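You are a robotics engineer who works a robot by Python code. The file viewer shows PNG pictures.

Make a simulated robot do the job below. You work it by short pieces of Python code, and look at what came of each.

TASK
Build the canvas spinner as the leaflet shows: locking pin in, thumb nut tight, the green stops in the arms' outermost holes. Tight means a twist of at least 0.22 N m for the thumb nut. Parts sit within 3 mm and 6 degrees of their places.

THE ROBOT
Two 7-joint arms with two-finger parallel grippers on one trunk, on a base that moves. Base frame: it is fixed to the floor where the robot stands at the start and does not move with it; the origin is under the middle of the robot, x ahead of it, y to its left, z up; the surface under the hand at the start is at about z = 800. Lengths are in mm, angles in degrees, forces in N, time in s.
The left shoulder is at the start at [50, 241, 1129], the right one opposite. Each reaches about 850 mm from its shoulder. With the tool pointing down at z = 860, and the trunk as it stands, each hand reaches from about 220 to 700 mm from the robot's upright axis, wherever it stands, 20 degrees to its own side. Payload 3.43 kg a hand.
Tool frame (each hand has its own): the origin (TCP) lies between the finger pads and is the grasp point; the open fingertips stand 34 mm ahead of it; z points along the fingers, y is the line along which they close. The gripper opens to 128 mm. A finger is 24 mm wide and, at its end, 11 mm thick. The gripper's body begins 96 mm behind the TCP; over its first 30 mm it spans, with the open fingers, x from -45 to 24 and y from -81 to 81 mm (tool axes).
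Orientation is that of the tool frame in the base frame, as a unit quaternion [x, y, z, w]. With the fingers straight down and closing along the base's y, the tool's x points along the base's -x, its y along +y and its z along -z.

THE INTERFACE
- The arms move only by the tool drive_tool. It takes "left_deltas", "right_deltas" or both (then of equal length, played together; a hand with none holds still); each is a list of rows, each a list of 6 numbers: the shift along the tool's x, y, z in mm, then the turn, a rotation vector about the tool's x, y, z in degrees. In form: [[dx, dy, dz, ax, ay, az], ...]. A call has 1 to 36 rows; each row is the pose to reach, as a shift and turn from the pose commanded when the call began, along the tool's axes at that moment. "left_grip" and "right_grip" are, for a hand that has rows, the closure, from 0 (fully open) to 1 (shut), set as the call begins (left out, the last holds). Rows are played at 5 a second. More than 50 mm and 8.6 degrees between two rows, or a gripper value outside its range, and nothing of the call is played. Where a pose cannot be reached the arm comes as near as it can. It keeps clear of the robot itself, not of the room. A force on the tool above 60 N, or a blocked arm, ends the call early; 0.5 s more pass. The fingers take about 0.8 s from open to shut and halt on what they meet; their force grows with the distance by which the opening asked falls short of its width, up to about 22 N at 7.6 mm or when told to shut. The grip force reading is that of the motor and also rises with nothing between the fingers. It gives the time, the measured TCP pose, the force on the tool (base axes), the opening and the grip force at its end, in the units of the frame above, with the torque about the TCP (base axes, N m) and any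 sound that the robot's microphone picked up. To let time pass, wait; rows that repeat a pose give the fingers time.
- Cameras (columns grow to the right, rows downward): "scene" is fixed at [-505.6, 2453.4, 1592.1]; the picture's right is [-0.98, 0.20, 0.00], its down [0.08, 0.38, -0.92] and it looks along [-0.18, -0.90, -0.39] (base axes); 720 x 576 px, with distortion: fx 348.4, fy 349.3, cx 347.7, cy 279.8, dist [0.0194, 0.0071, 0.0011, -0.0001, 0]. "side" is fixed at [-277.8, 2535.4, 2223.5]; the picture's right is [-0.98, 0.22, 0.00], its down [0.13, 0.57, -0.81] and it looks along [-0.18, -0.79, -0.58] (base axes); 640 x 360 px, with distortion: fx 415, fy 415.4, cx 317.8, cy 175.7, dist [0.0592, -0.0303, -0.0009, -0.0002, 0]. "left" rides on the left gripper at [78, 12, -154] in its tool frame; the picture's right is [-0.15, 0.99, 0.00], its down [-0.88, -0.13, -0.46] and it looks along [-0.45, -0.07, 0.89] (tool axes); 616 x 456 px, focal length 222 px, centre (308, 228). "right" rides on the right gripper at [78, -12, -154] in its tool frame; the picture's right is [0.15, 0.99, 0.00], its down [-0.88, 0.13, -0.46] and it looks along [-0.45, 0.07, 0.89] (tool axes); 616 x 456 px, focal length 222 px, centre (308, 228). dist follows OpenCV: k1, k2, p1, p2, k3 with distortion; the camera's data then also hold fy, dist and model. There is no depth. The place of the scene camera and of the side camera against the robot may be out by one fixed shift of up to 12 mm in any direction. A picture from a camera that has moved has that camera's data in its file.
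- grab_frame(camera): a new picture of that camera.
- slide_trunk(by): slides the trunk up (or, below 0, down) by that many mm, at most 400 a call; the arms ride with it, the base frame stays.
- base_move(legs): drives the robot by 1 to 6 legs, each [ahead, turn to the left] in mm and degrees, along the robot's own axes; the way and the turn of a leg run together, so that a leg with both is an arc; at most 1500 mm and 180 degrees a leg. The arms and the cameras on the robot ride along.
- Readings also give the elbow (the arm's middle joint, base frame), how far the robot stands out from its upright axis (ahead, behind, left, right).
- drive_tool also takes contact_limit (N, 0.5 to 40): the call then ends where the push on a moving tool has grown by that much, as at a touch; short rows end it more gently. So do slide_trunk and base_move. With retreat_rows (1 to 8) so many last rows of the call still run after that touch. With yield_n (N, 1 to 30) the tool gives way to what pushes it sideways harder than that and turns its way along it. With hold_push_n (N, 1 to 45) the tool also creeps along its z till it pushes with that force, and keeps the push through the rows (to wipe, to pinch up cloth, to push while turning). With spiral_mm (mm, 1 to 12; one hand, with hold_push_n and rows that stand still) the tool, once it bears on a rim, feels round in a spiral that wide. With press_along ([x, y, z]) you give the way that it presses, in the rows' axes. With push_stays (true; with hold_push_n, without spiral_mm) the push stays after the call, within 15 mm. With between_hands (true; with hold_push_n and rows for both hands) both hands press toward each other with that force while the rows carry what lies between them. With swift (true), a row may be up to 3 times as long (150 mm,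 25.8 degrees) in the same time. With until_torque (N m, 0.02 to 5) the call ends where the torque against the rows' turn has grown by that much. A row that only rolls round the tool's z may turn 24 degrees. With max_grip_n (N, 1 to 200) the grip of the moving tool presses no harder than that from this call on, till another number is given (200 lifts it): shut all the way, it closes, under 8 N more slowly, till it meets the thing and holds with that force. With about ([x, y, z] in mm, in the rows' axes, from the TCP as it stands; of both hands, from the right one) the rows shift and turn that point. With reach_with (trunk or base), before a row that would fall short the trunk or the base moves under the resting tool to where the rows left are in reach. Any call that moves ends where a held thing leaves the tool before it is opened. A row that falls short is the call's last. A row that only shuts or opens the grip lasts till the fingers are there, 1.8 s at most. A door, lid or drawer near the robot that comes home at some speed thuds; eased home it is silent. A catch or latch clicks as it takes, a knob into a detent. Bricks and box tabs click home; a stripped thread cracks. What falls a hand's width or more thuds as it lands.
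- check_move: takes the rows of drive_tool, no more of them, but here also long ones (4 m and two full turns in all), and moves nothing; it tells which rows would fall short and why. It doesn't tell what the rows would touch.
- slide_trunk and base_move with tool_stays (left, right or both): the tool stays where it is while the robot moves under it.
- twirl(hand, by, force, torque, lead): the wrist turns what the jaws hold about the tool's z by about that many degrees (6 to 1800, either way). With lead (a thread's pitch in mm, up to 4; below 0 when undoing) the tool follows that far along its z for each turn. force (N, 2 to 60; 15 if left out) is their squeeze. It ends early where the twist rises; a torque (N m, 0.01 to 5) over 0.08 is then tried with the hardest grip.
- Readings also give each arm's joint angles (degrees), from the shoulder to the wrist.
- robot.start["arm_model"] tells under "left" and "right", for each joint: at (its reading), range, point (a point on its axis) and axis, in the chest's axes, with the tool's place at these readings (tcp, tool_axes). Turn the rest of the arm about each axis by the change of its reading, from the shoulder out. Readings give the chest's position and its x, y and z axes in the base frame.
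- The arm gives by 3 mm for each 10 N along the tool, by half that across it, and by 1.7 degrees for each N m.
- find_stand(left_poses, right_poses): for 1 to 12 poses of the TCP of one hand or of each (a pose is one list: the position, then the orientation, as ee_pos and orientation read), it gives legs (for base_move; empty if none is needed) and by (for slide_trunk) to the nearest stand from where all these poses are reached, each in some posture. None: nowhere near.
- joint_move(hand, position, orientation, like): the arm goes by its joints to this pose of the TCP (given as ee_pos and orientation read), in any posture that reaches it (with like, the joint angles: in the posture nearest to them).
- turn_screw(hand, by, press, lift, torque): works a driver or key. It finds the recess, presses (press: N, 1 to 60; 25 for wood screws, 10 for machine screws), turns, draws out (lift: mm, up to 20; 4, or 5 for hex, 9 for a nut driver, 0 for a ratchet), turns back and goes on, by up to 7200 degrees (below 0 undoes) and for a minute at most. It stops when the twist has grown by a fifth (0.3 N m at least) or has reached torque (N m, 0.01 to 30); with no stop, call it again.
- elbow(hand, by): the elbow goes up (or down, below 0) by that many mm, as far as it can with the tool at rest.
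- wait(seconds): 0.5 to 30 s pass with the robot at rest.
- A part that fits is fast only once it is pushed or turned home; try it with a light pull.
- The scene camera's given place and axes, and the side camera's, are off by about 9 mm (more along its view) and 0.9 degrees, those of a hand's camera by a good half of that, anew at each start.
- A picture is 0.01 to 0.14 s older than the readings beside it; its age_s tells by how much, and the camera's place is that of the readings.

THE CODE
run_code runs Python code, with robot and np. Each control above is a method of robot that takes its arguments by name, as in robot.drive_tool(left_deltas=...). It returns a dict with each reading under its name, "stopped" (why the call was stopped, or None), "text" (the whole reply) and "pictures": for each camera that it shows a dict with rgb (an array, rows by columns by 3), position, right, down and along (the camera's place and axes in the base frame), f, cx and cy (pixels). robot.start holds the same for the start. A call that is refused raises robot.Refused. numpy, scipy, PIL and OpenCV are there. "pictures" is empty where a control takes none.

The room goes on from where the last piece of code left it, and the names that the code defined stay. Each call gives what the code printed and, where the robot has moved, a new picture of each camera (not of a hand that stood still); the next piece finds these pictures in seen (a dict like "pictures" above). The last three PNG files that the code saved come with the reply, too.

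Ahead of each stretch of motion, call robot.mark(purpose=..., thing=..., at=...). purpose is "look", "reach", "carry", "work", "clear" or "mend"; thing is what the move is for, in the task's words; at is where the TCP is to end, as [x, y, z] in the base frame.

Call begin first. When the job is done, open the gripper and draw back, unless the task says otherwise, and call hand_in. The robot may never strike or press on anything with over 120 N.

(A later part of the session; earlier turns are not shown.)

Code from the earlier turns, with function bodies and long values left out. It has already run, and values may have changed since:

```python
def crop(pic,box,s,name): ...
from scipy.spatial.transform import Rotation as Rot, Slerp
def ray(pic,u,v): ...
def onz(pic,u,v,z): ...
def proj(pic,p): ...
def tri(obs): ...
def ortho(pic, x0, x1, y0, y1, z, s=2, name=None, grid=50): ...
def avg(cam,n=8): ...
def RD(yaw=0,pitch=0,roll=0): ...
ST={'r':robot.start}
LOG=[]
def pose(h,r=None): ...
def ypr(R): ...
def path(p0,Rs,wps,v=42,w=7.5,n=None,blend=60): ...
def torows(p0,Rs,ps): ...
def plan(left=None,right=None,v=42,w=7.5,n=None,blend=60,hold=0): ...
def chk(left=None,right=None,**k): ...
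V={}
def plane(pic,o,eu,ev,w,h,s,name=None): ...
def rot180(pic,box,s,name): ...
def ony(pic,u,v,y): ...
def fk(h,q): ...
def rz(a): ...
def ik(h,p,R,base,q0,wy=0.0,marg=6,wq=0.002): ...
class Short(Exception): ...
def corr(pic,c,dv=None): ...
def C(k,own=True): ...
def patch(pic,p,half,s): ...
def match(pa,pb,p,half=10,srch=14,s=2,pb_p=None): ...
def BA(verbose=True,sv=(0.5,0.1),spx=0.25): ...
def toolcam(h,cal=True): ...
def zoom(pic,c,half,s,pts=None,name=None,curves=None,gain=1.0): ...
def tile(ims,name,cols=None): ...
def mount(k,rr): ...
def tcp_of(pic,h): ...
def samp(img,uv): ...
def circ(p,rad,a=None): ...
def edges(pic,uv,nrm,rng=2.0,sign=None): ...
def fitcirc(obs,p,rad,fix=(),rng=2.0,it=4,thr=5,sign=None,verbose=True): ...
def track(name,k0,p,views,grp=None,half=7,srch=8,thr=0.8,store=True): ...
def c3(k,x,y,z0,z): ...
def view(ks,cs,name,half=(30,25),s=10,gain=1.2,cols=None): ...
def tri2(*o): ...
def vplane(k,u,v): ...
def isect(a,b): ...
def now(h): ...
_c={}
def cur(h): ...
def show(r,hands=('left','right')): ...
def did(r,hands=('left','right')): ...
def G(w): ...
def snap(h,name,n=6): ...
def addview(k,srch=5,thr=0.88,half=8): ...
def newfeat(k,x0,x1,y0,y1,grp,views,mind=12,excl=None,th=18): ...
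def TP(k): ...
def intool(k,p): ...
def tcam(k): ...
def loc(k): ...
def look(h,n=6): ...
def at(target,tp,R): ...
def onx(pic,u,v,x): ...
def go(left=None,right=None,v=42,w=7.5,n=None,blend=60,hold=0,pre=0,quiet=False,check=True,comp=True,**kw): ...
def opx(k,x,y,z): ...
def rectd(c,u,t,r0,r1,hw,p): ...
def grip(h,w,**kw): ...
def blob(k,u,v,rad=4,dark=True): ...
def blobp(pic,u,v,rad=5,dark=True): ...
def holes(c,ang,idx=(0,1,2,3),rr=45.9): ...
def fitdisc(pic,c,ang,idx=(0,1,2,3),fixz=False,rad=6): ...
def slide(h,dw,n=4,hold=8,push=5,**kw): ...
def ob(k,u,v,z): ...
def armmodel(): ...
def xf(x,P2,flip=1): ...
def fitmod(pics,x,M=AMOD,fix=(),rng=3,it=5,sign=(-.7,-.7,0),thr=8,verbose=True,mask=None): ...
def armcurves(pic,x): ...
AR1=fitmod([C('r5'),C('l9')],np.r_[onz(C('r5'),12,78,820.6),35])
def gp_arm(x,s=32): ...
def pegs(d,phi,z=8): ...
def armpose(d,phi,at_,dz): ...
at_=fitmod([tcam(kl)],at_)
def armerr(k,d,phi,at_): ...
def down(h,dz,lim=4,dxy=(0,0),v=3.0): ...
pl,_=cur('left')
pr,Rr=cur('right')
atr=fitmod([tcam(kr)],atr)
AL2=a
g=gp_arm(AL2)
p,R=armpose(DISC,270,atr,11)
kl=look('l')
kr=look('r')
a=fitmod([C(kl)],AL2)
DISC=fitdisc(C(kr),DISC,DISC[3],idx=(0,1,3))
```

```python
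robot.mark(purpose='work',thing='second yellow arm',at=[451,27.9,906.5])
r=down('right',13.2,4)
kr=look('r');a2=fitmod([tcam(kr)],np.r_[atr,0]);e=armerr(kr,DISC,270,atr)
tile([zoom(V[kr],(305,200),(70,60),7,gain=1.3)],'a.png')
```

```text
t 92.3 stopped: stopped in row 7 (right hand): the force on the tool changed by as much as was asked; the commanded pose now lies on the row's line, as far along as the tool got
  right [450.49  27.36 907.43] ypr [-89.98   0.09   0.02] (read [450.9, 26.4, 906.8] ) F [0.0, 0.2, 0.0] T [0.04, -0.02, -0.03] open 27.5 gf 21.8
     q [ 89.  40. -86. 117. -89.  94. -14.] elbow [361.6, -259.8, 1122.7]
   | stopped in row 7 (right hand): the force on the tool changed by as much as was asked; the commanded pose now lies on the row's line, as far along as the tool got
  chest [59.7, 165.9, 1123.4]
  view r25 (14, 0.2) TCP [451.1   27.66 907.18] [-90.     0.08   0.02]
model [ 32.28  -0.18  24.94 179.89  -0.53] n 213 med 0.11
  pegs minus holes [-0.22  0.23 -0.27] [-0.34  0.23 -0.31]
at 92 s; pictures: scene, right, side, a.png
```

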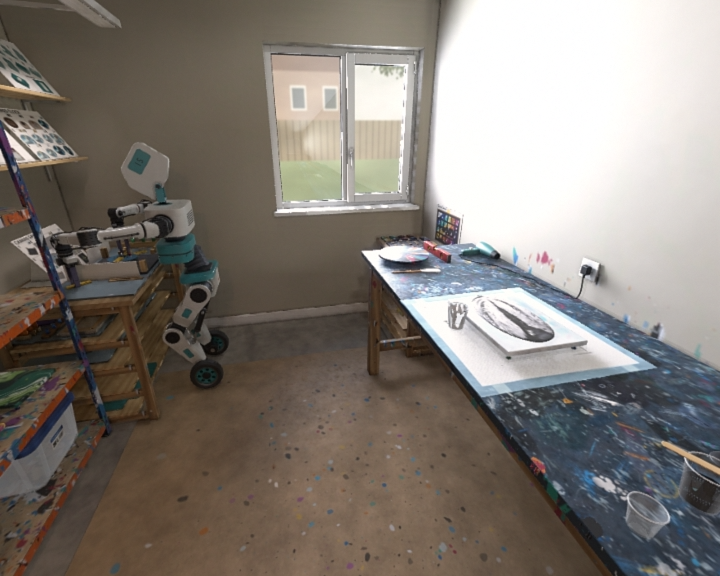

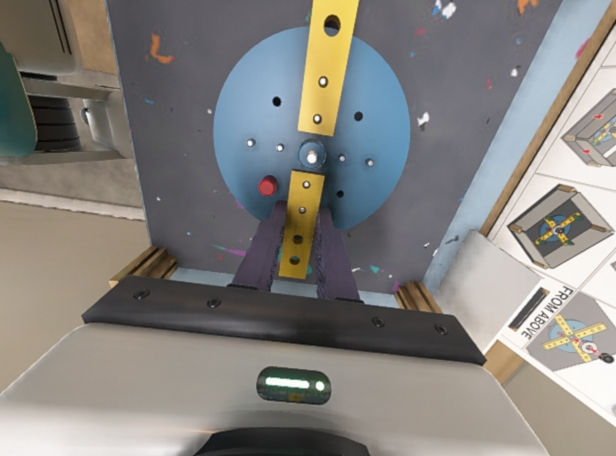

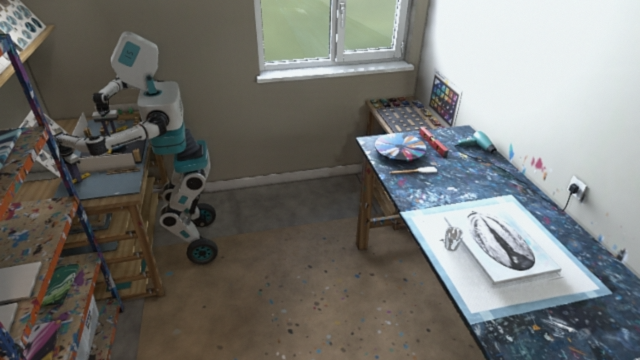

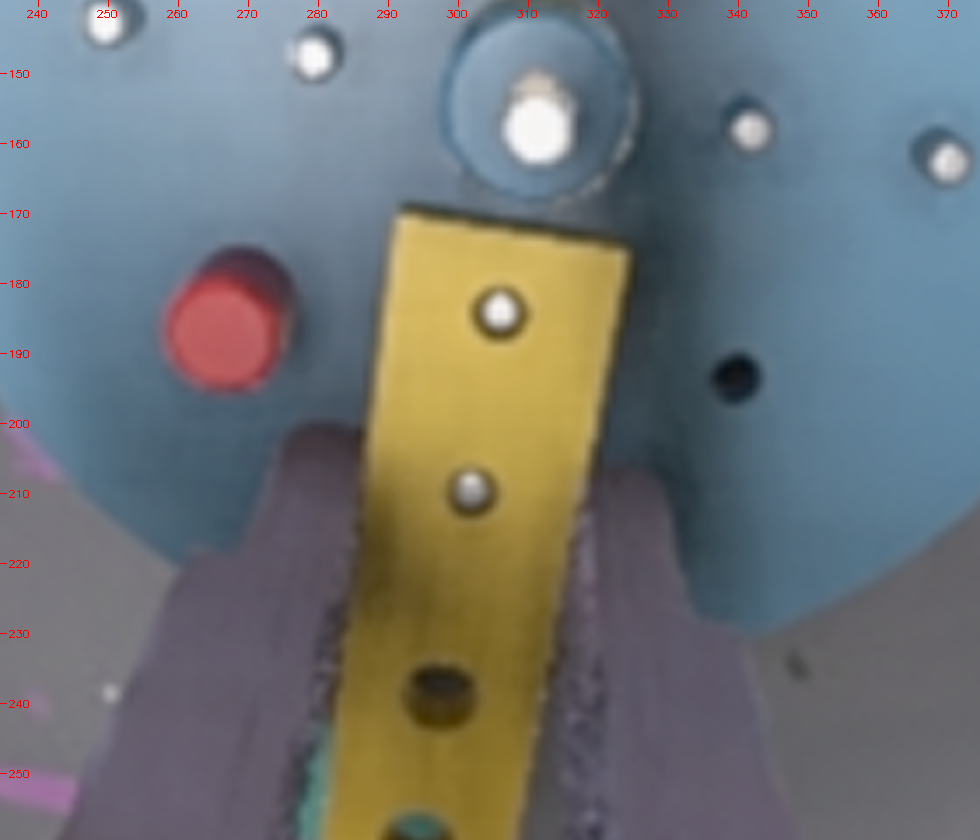

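```python
atl=np.array([-32.1,-0.2,26.8,0.05])
p,R=armpose(DISC,180,atl,20);print(p,ypr(R))
pl,Rl=cur('left');pr,Rr=cur('right');g=gp_arm(AR1);print(g)
robot.mark(purpose='carry',thing='third yellow arm',at=[p[0],p[1],p[2]-20])
r=go(left=[(pl+[0,6,135],Rl),([490,235,995],RD(18)),([400,105,975],RD(2)),(p+[-3,0,25],R),(p,R)],
     right=[(pr+[0,0,50],Rr),([446,-150,955],RD(-135)),([g[0],g[1],880],RD(AR1[3]-180))],pre=1,left_grip=G(16),right_grip=G(38),blend=40)
kl=look('l');kr=look('r')
atl=fitmod([tcam(kl)],atl)
a=fitmod([C(kr)],AR1);print(intool(kr,gp_arm(a)))
e=armerr(kl,DISC,180,atl)
tile([zoom(C(kl),(305,230),(70,70),8,curves=armcurves(tcam(kl),atl)+[proj(C(kl),circ(p,2.7)) for ph in(0,90,180,270) for p in pegs(DISC,ph)])],'a.png')
```

```text
[393.   85.7 927.4] [-0.1 -0.   0. ]
[ 444.8 -193.2  820.8]
t 96.4 stopped: None
  left [392.12  85.07 929.74] ypr [-0.15 -0.09 -0.31] (read [391.6, 85.2, 929.1] ) F [-0.5, 0.3, -0.7] T [-0.01, 0.0, -0.01] open 27.5 gf 22.0
     q [101.  -1. -92.  98. 101. -86.  97.] elbow [409.6, 384.5, 1184.0]
  right [ 442.7  -196.27  879.18] ypr [-144.68   -0.08   -0.07] (read [443.4, -195.5, 878.2] ) F [-0.6, -0.6, -0.9] T [-0.05, 0.0, 0.0] open 38.6 gf 0.0
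     q [ 84.  77. -84. 117. -92.  90.   4.] elbow [196.0, -375.8, 1116.0]
  chest [60.3, 166.4, 1123.3]
  view l25 (23, 0.14) TCP [391.69  84.91 929.18] [-0.23 -0.17 -0.32]
  view r26 (16, 0.22) TCP [ 443.77 -195.42  879.17] [-144.75   -0.26   -0.08]
model [-32.04  -0.1   26.64   0.09] n 202 med 0.2
model [ 418.74 -212.06  820.76   35.31] n 218 med 0.1
[ 1.7 -0.8 58.4]
  pegs minus holes [  1.52   0.95 -21.84] [  1.52   0.9  -21.91]
at 96 s; pictures: scene, right, left, side, a.png
```

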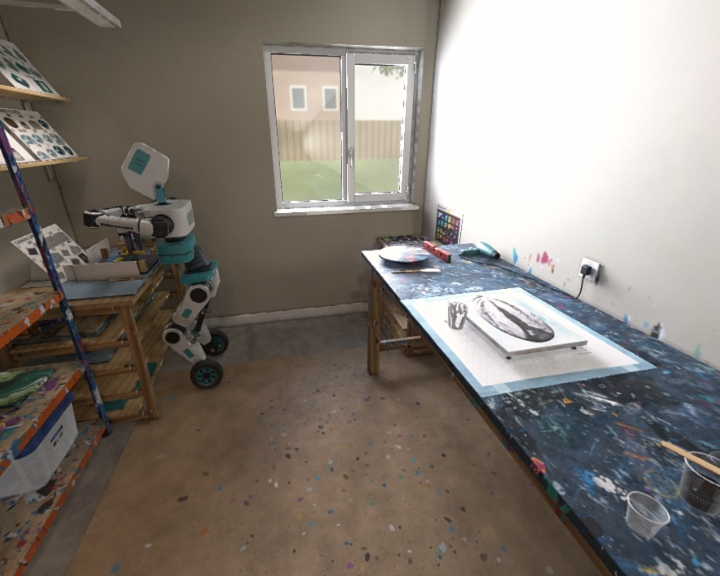

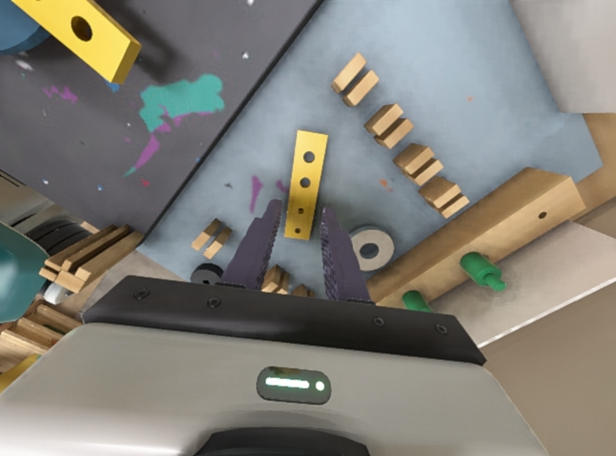

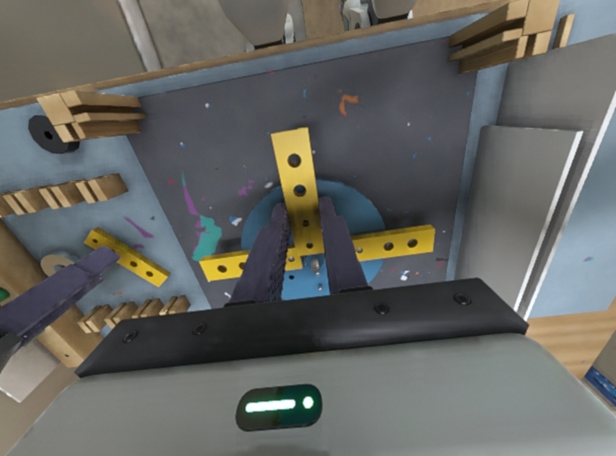

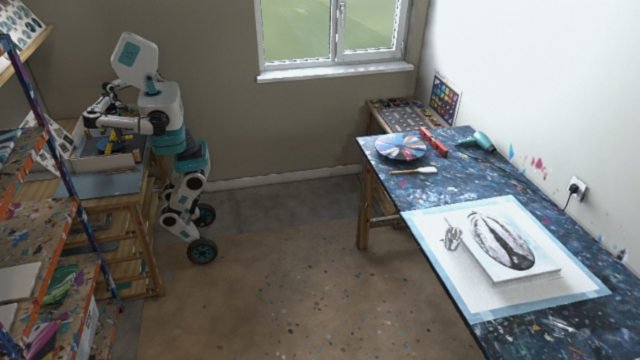

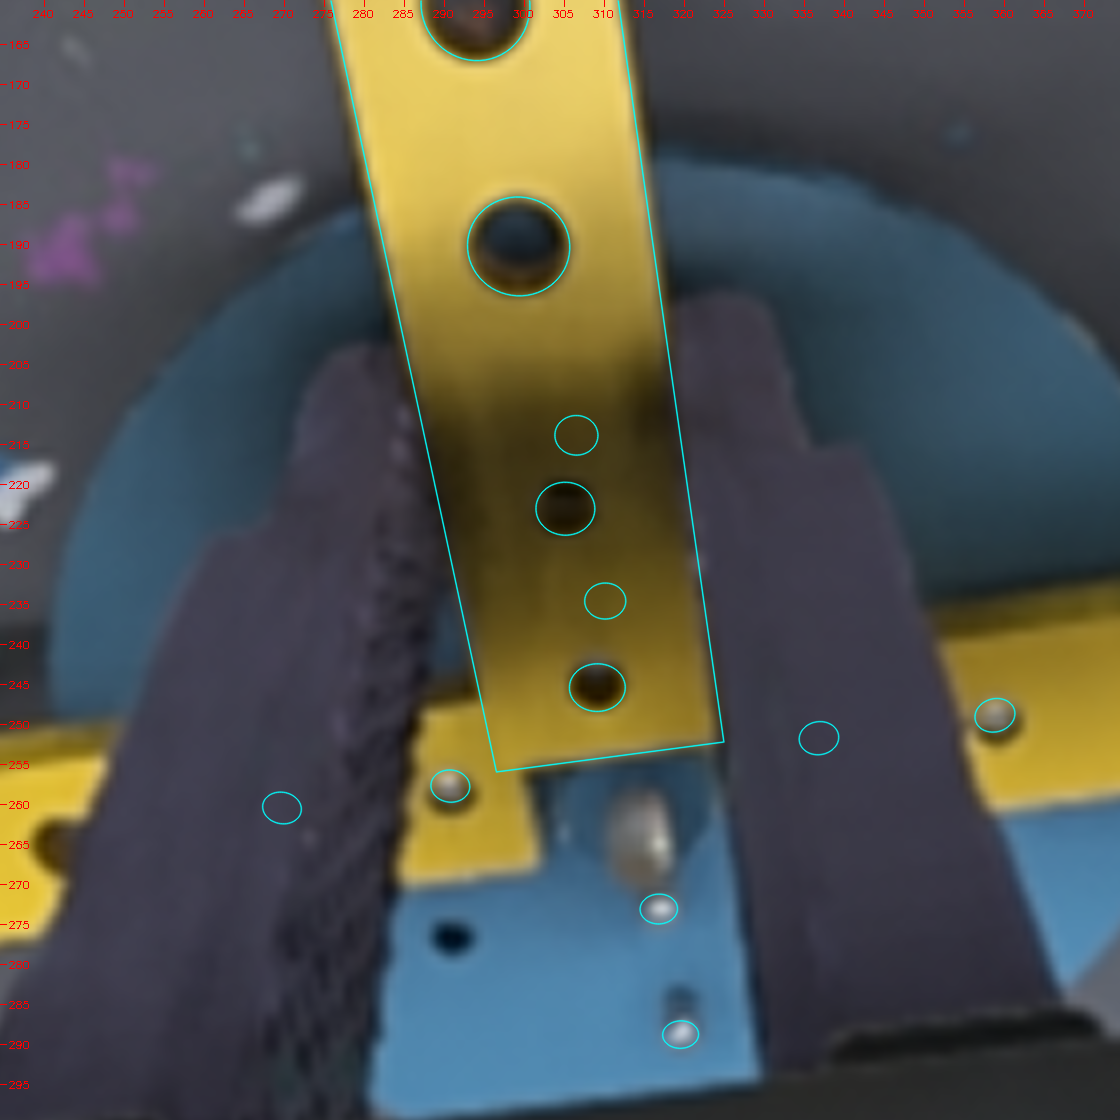

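```python
AR1=a;g=gp_arm(AR1)
p,R=armpose(DISC,180,atl,12)
r=go(right=[([g[0],g[1],847.8],RD(AR1[3]-180))],left=[(p,R)],v=15)
kl=look('l');kr=look('r')
a=fitmod([C(kr)],AR1);print(intool(kr,gp_arm(a)))
e=armerr(kl,DISC,180,atl)
em=e.mean(0)
if np.linalg.norm(em[:2])<1.3:
    robot.mark(purpose='work',thing='third yellow arm',at=[393,85.7,907])
    r=down('left',-em[2]+1.2,4,dxy=em[:2]*0.7)
    kl=look('l');a2=fitmod([tcam(kl)],np.r_[atl,0]);e=armerr(kl,DISC,180,atl)
tile([zoom(V[kl],(305,225),(70,60),7,gain=1.5)],'a.png')
```

```text
t 97.8 stopped: None
  left [395.67  87.02 917.37] ypr [-0.23 -0.07  0.2 ] (read [395.9, 86.2, 918.4] ) F [0.2, 0.1, -0.4] T [0.04, 0.0, -0.01] open 27.5 gf 22.2
     q [100.  -1. -94.  98.  99. -85.  97.] elbow [415.8, 383.8, 1174.1]
  right [ 443.23 -194.11  847.48] ypr [-144.68   -0.08   -0.05] (read [444.4, -193.7, 848.2] ) F [-0.1, -0.6, -0.1] T [-0.01, 0.01, 0.01] open 38.6 gf 0.0
     q [ 83.  77. -90. 116. -94.  85.   5.] elbow [203.8, -371.9, 1112.3]
  chest [58.4, 166.1, 1123.4]
  view l26 (23, 0.09) TCP [395.32  87.1  917.78] [-0.24 -0.04  0.19]
  view r27 (15, 0.28) TCP [ 445.07 -193.14  848.01] [-144.78   -0.31   -0.03]
model [ 418.49 -212.07  820.82   35.23] n 218 med 0.1
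[-0.8  0.1 27.2]
  pegs minus holes [ -2.2   -1.55 -10.52] [ -2.21  -1.61 -10.54]
at 98 s; pictures: scene, right, left, side, a.png
```

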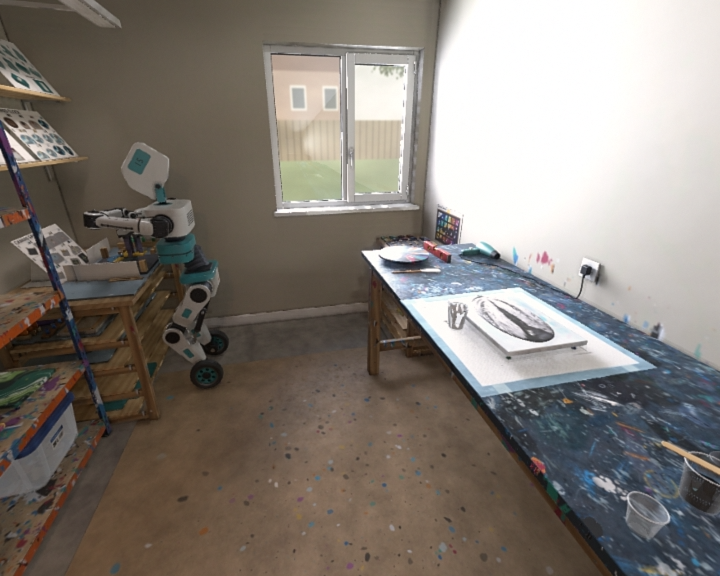

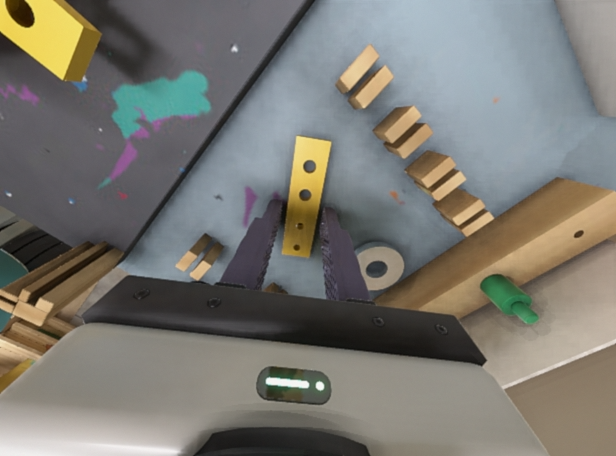

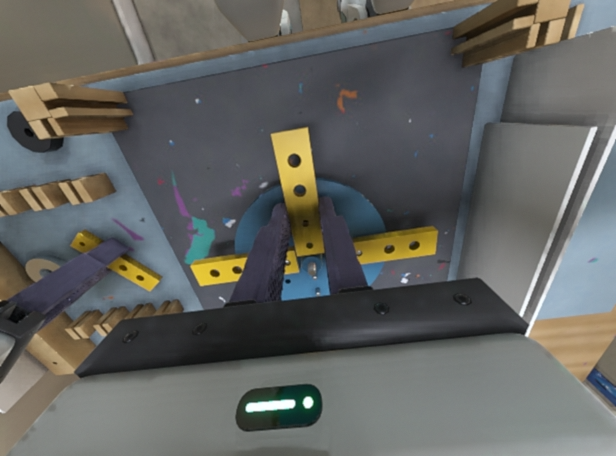

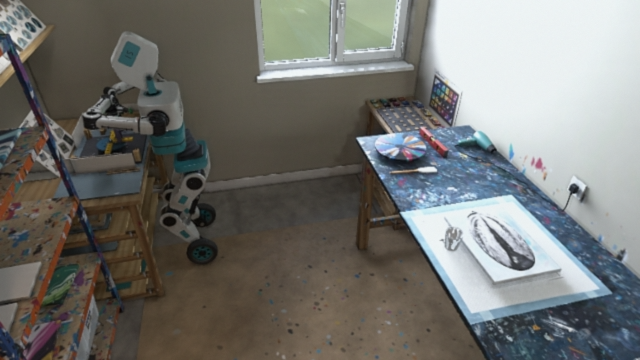

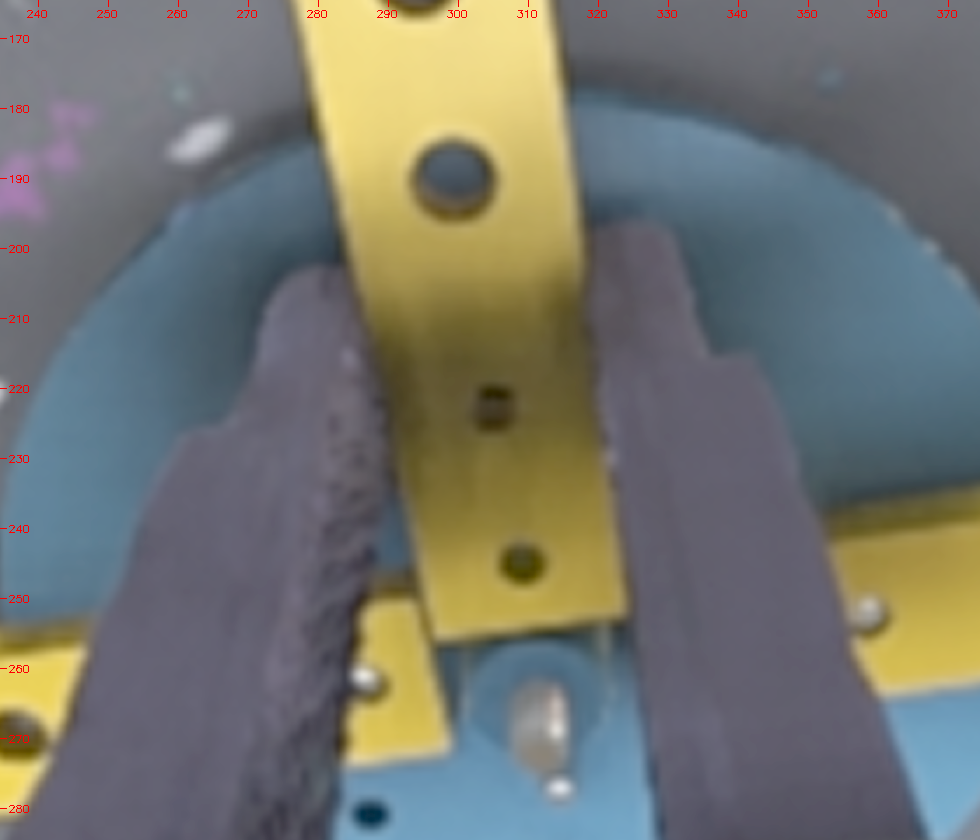

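```python
robot.mark(purpose='work',thing='third yellow arm',at=[393,85.7,907])
p,R=cur('left');dxy=em[:2]*0.78
r=go(left=[(p+[dxy[0],dxy[1],0],R),(p+[dxy[0],dxy[1],em[2]-1.2],R)],v=2.2,blend=0,contact_limit=4,comp=False)
kl=look('l');a2=fitmod([tcam(kl)],np.r_[atl,0]);e=armerr(kl,DISC,180,atl)
tile([zoom(V[kl],(305,225),(70,60),7,gain=1.5)],'a.png')
```

```text
t 99.9 stopped: None
  left [392.29  84.48 908.05] ypr [-0.15  0.27  0.07] (read [391.2, 84.3, 907.7] ) F [0.1, 0.7, 2.9] T [0.01, -0.06, 0.01] open 27.5 gf 21.3
     q [ 99.  -1. -94.  98.  98. -84.  98.] elbow [415.6, 381.5, 1171.1]
  chest [58.3, 166.1, 1123.4]
  view l27 (21, 0.07) TCP [392.05  85.62 907.36] [-0.17  0.2   0.14]
model [-31.88  -0.17  26.1    0.24   0.6 ] n 185 med 0.11
  pegs minus holes [ 0.91 -0.08 -0.23] [ 0.91 -0.11 -0.15]
at 100 s; pictures: scene, left, side, a.png
```

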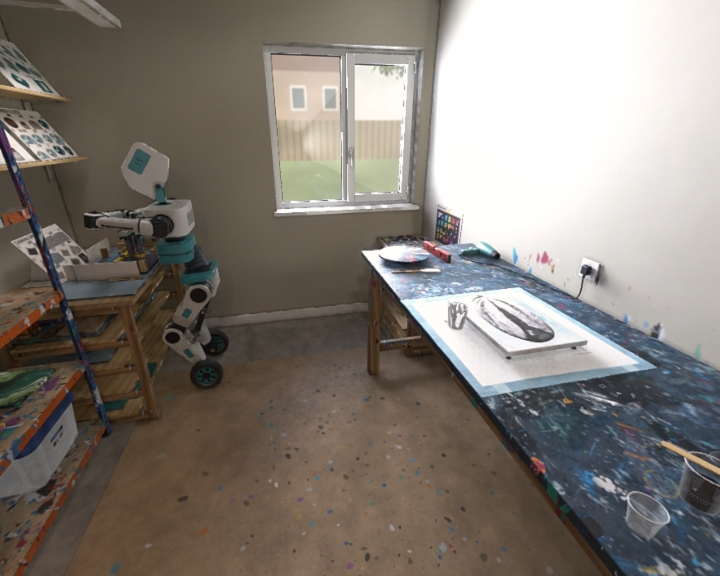

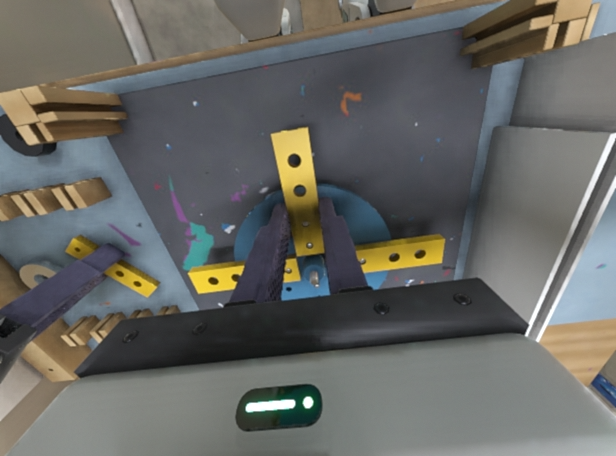

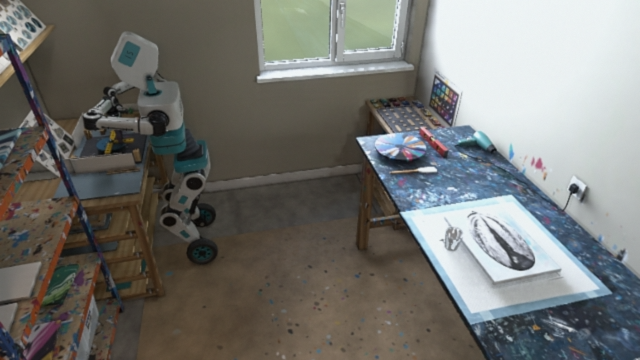

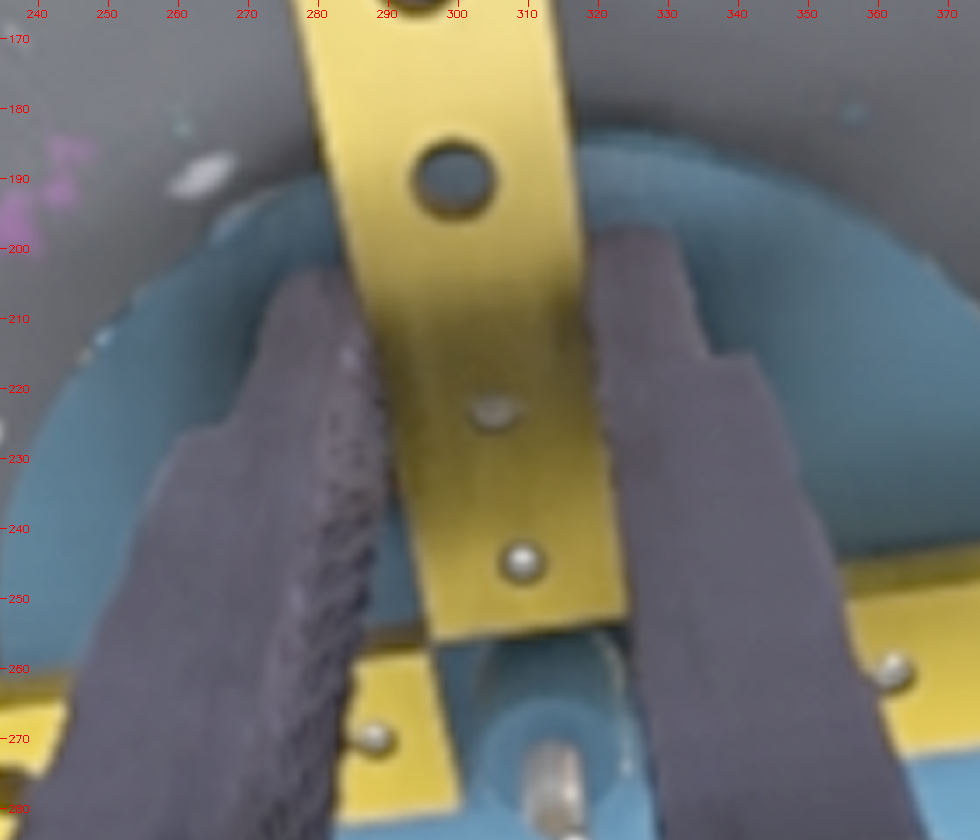

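```python
# keep an estimate of the commanded pose, since each move's own scatter (about 0.7 mm) does not carry over
EST={}
_go2=go
def go(left=None,right=None,K=None,**kw):
    W={h:x for h,x in(('left',left),('right',right)) if x is not None};saved={}
    for h in W:
        p,R=cur(h);e=EST.get(h)
        if e and e['n']==e_last(h) and np.linalg.norm(p-e['p'])<4 and np.linalg.norm(ST['r'][h+'_ft_force'])<3.5:
            k=e['K'];rv=Rot.from_matrix(e['R'].T@R).as_rotvec()
            _c[(h,len(LOG))]=(e['p']+k*(p-e['p']),e['R']@Rot.from_rotvec(rv*k).as_matrix())
        saved[h]=p
    r=_go2(left,right,**kw)
    for h,x in W.items():
        MOVED[h]=len(LOG)
        EST[h]=None if r['stopped'] else dict(p=np.array(x[-1][0],float),R=x[-1][1],n=len(LOG),K=0.65 if np.linalg.norm(saved[h]-x[-1][0])>80 else 0.55)
    return r
MOVED={}
def e_last(h): return MOVED.get(h)
def did(r,hands=('left','right')):
    ST['r']=r;LOG.append(r);show(r,hands)
    for h in hands: EST[h]=None
    return r
def down(h,dz,lim=4,dxy=(0,0),v=3.0):
    p,R=cur(h)
    wps=[(p+[dxy[0],dxy[1],-min(1,dz/2)],R),(p+[dxy[0],dxy[1],-dz],R)]
    return go(**{h:wps},v=v,blend=0,contact_limit=lim,comp=False)
atr=np.array([-32.8,-0.15,27.0,0.0])
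p,R=armpose(DISC,0,atr,19);print(p,ypr(R))
pl,Rl=cur('left');pr,Rr=cur('right')
robot.mark(purpose='carry',thing='fourth yellow arm',at=[p[0],p[1],p[2]-19])
r=go(left=[(pl+[0,0,60],Rl),([430,230,995],RD(0)),([490,410,995],RD(0))],
     right=[(pr+[0,0,85],Rr),([480,-90,972],RD(-160)),([510,65,968],RD(-178)),(p+[2,0,22],R),(p,R)],pre=1,left_grip=G(38),right_grip=G(16),blend=40)
kl=look('l');kr=look('r')
atr=fitmod([tcam(kr)],atr)
e=armerr(kr,DISC,0,atr)
tile([zoom(C(kr),(305,230),(70,70),8,curves=armcurves(tcam(kr),atr)+[proj(C(kr),circ(p,2.7)) for ph in(0,90,180,270) for p in pegs(DISC,ph)])],'a.png')
```

```text
[509.3  85.  926.6] [179.8  -0.    0. ]
t 103.3 stopped: None
  left [491.33 410.05 992.98] ypr [-0.17  0.06 -0.01] (read [490.0, 409.7, 994.8] ) F [-0.5, 0.2, 0.1] T [0.01, -0.01, 0.01] open 38.5 gf 0.2
     q [ 104.   52.  -88.  107.  102. -100.   55.] elbow [308.4, 641.0, 1173.2]
  right [508.5   86.37 924.58] ypr [179.49   0.37   0.35] (read [510.6, 86.0, 924.7] ) F [-1.2, -0.1, -0.2] T [0.0, 0.0, 0.0] open 27.3 gf 21.9
     q [ 94.  26. -87.  97. -86.  94.  72.] elbow [399.0, -191.0, 1140.2]
  chest [60.7, 165.8, 1122.2]
  view l28 (12, 0.14) TCP [491.42 409.88 993.9 ] [-0.15  0.14 -0.06]
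  view r28 (20, 0.16) TCP [510.61  86.26 925.07] [179.48   0.33   0.34]
model [-32.32  -0.33  26.45   0.13] n 213 med 0.2
  pegs minus holes [ -1.55  -1.42 -18.21] [ -1.55  -1.23 -18.07]
at 103 s; pictures: scene, right, left, side, a.png
```

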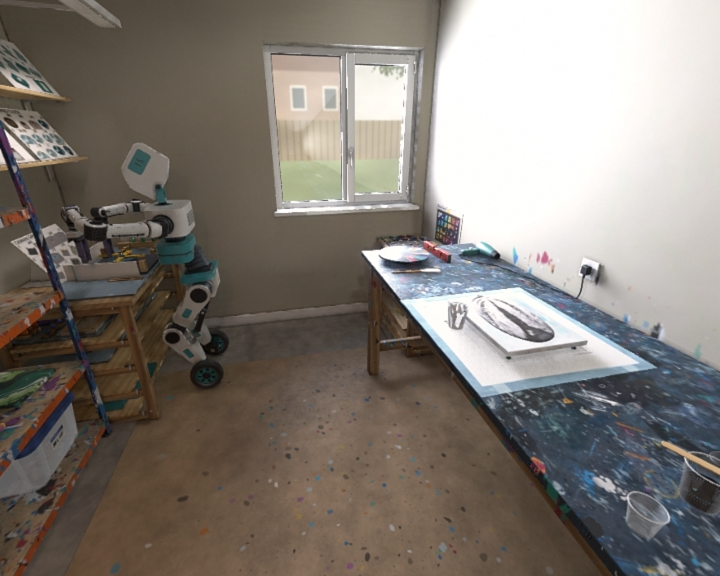

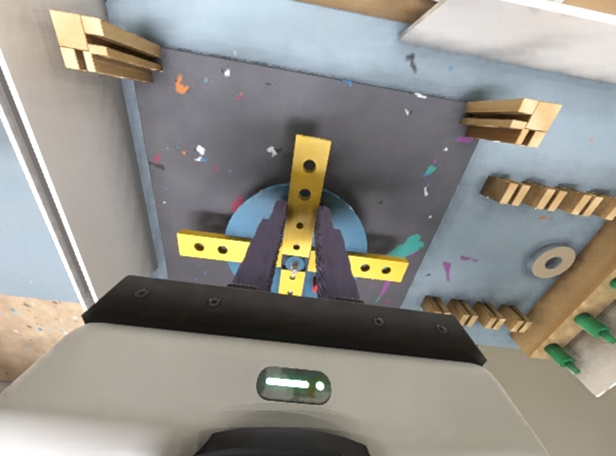

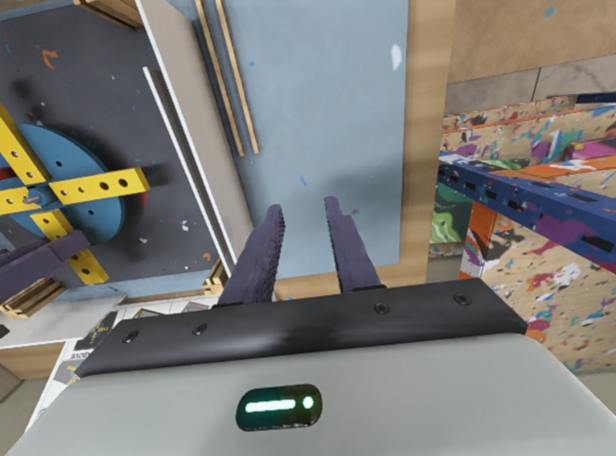

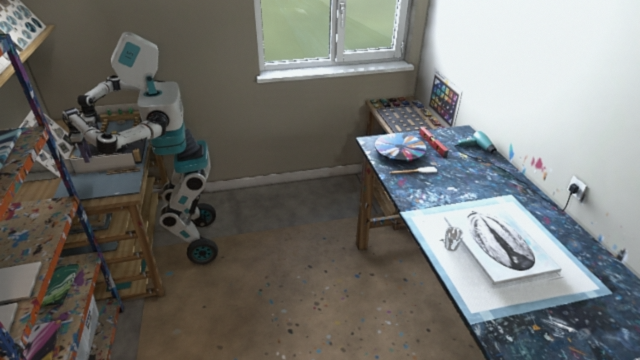

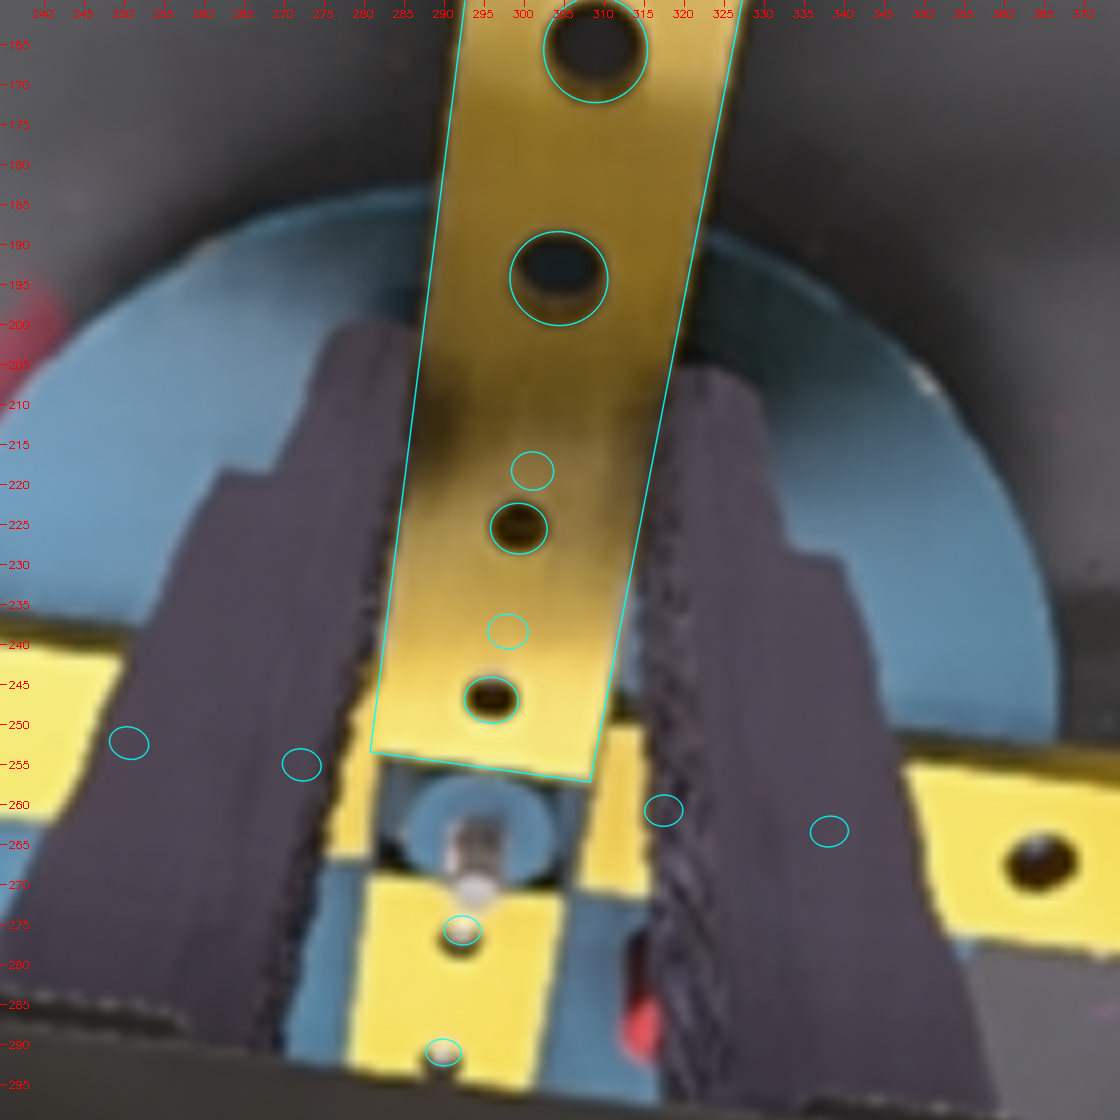

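```python
p,R=armpose(DISC,0,atr,12.5)
r=go(right=[(p,R)],n=4)
kr=look('r');e=armerr(kr,DISC,0,atr);em=e.mean(0)
if np.linalg.norm(em[:2])<1.3:
    robot.mark(purpose='work',thing='fourth yellow arm',at=[509,85,907])
    p,R=armpose(DISC,0,atr,11);p2,_=armpose(DISC,0,atr,-1.2)
    r=go(right=[(p,R),(p2,R)],v=2.6,blend=0,contact_limit=4,comp=False)
    kr=look('r');a2=fitmod([tcam(kr)],np.r_[atr,0]);e=armerr(kr,DISC,0,atr)
tile([zoom(V[kr],(305,235),(70,60),7,gain=1.3)],'a.png')
```

```text
t 104.4 stopped: None
  right [508.69  86.9  918.9 ] ypr [-179.98   -0.07   -0.04] (read [509.5, 85.6, 920.5] ) F [-0.3, 0.3, -0.8] T [0.01, 0.02, 0.0] open 27.3 gf 22.4
     q [ 93.  26. -88.  98. -87.  93.  72.] elbow [396.7, -192.7, 1133.8]
  chest [60.7, 165.7, 1122.2]
  view r29 (19, 0.15) TCP [510.32  86.22 919.74] [-179.97   -0.15   -0.06]
  pegs minus holes [ -1.57  -1.32 -12.61] [ -1.57  -1.36 -12.67]
at 104 s; pictures: scene, right, side, a.png
```

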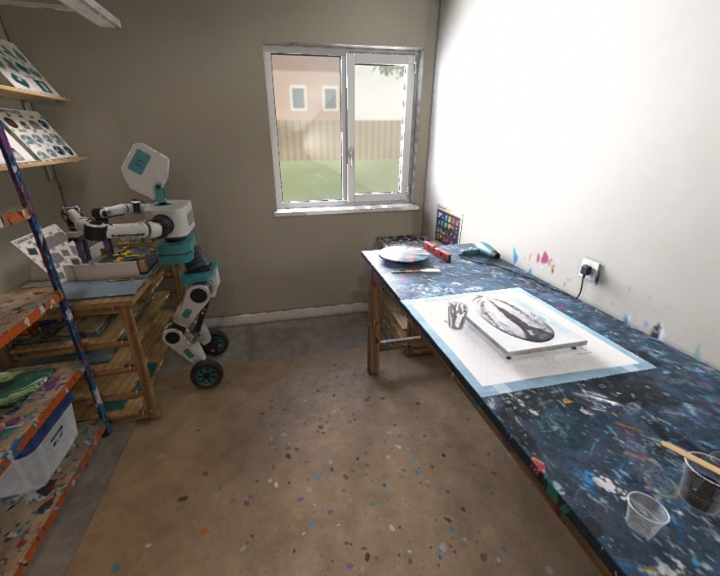

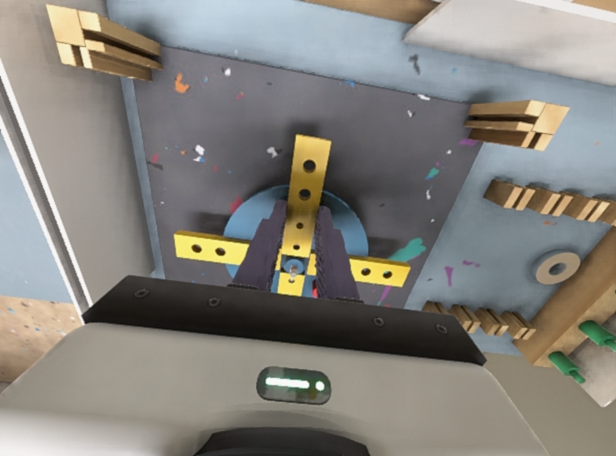

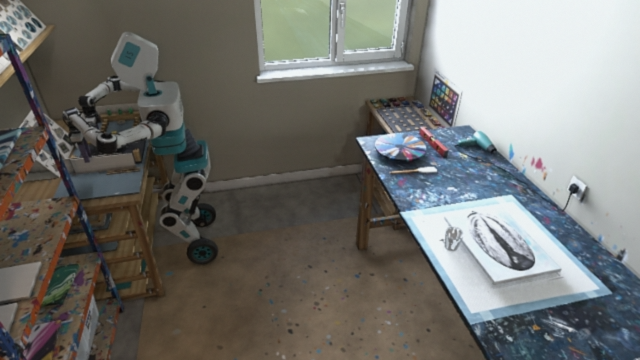

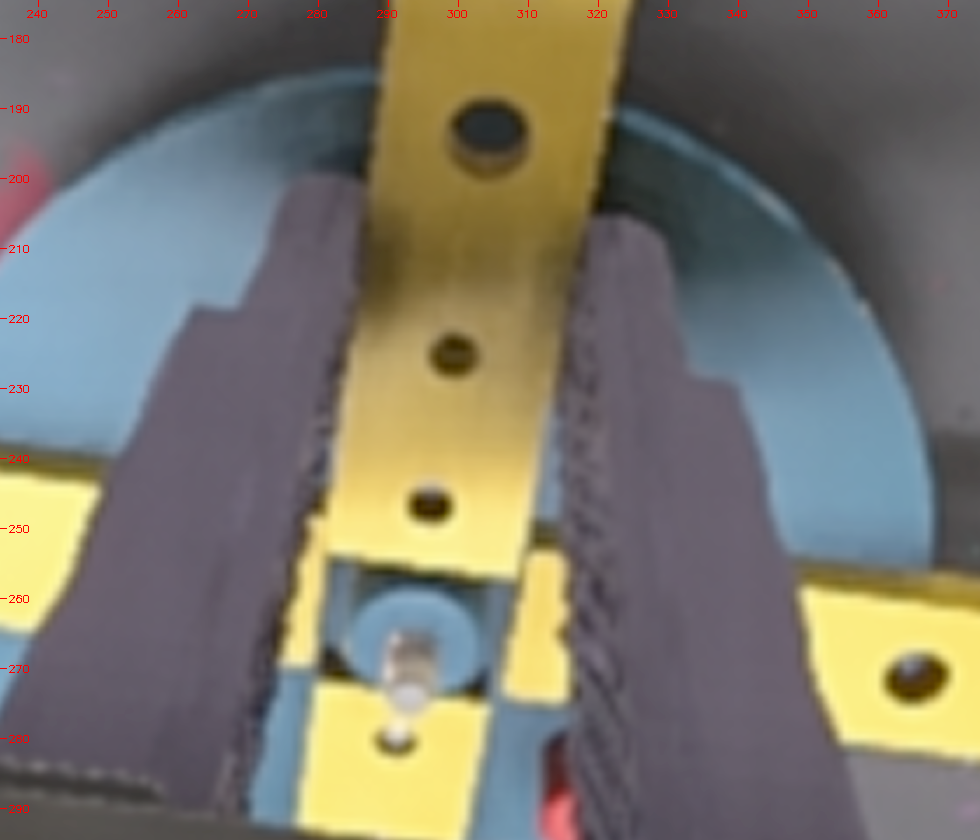

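```python
robot.mark(purpose='work',thing='fourth yellow arm',at=[509,85,907])
EST['right']=None
p,R=cur('right');dxy=em[:2]*0.72
r=go(right=[(p+[dxy[0],dxy[1],-1],R),(p+[dxy[0],dxy[1],em[2]-1.2],R)],v=2.3,blend=0,contact_limit=4,comp=False)
kr=look('r');a2=fitmod([tcam(kr)],np.r_[atr,0]);e=armerr(kr,DISC,0,atr)
tile([zoom(V[kr],(305,235),(70,60),7,gain=1.3)],'a.png')
```

```text
t 106.4 stopped: None
  right [508.82  85.7  907.07] ypr [-179.91   -0.     -0.15] (read [509.2, 85.7, 908.7] ) F [-0.8, 1.1, 2.3] T [0.02, 0.07, 0.02] open 27.3 gf 22.4
     q [ 92.  27. -88.  98. -88.  92.  72.] elbow [398.2, -196.2, 1130.3]
  chest [60.6, 165.8, 1122.3]
  view r30 (17, 0.15) TCP [509.85  85.43 907.53] [-179.95   -0.08   -0.18]
model [-31.82  -0.33  25.57   0.07   0.86] n 212 med 0.2
  pegs minus holes [-1.06 -0.59 -0.44] [-1.06 -0.64 -0.47]
at 106 s; pictures: scene, right, side, a.png
```

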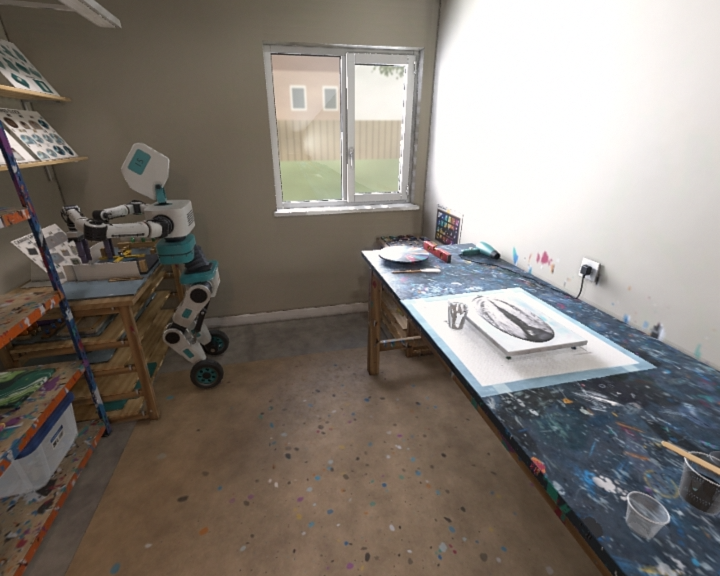

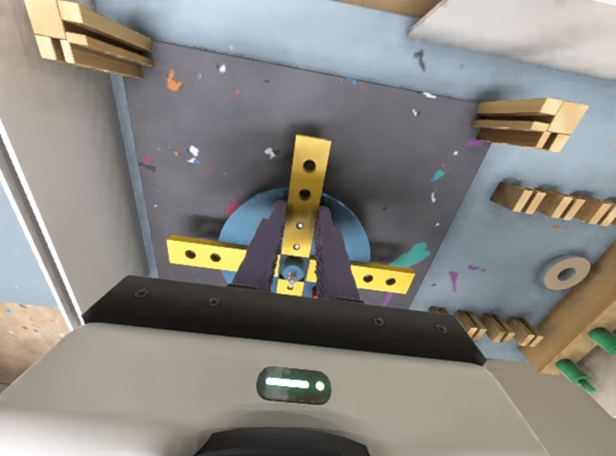

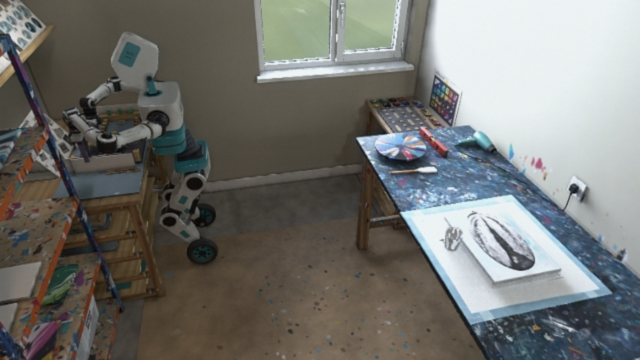

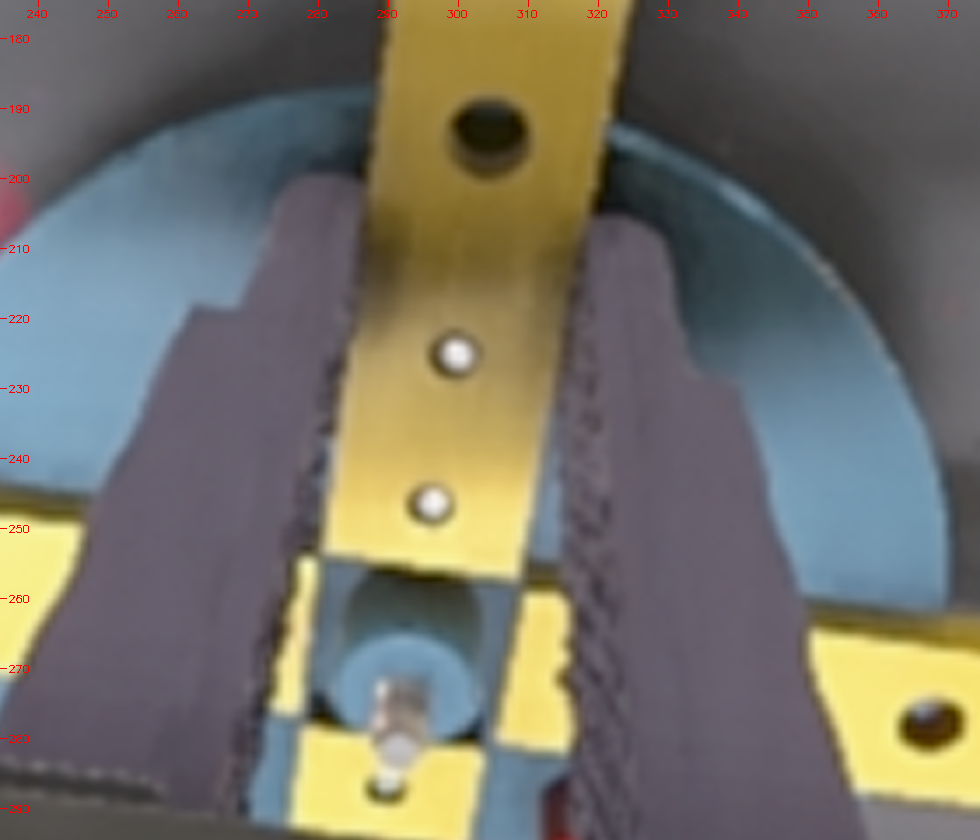

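```python
pr,Rr=cur('right')
robot.mark(purpose='reach',thing='big washer',at=[458,-289.5,847.5])
r=go(right=[(pr+[0,0,50],Rr),([470,-220,960],RD(-105)),([458,-289.5,885],RD(-90))],pre=1,right_grip=G(68),blend=45)
kr=look('r')
BA('short',sv=(0.7,0.12))
_c[('right',len(LOG))]=TP(kr)
BW=fitcirc([(C(kr),np.r_[40:140:5,220:320:5]),(C('r8'),None),(C('r13'),None)],[458,-289.5,820],28);BWi=fitcirc([(C(kr),None),(C('r8'),None),(C('r13'),None)],BW[:3],11)
b=fitcirc([(C(kr),None)],BW[:3],11,fix='z');print(intool(kr,b))
```

```text
t 110.9 stopped: None
  right [ 456.35 -290.23  883.87] ypr [-89.85   0.28  -0.1 ] (read [456.0, -291.2, 884.6] ) F [-0.6, 0.6, -0.8] T [0.02, 0.03, -0.01] open 67.6 gf 0.1
     q [ 84.  83. -84. 104. -91.  90. -69.] elbow [169.6, -379.2, 1117.7]
  chest [59.9, 165.6, 1122.9]
  view r31 (2, 0.2) TCP [ 456.69 -290.29  883.89] [-89.68   0.3   -0.07]
L [ 3.23 -1.67 -1.35 -0.2   0.06  0.47] sd [0.19 0.25 0.44 0.04 0.03 0.04]
R [ 6.96 -2.3  -9.62  0.15 -0.03 -0.67] sd [0.16 0.23 0.42 0.03 0.03 0.04]
{'mat': np.float64(811.6), 'plate': np.float64(829.5)} [0.47 0.46]
circle [ 457.56 -289.86  821.77   28.2 ] n 160 med 0.22
circle [ 457.35 -289.92  821.65   11.12] n 180 med 0.15
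circle [ 457.29 -289.92  821.77   11.13] n 60 med 0.09
[ 1.1  1.4 62.4]
at 111 s; pictures: scene, right, side
```

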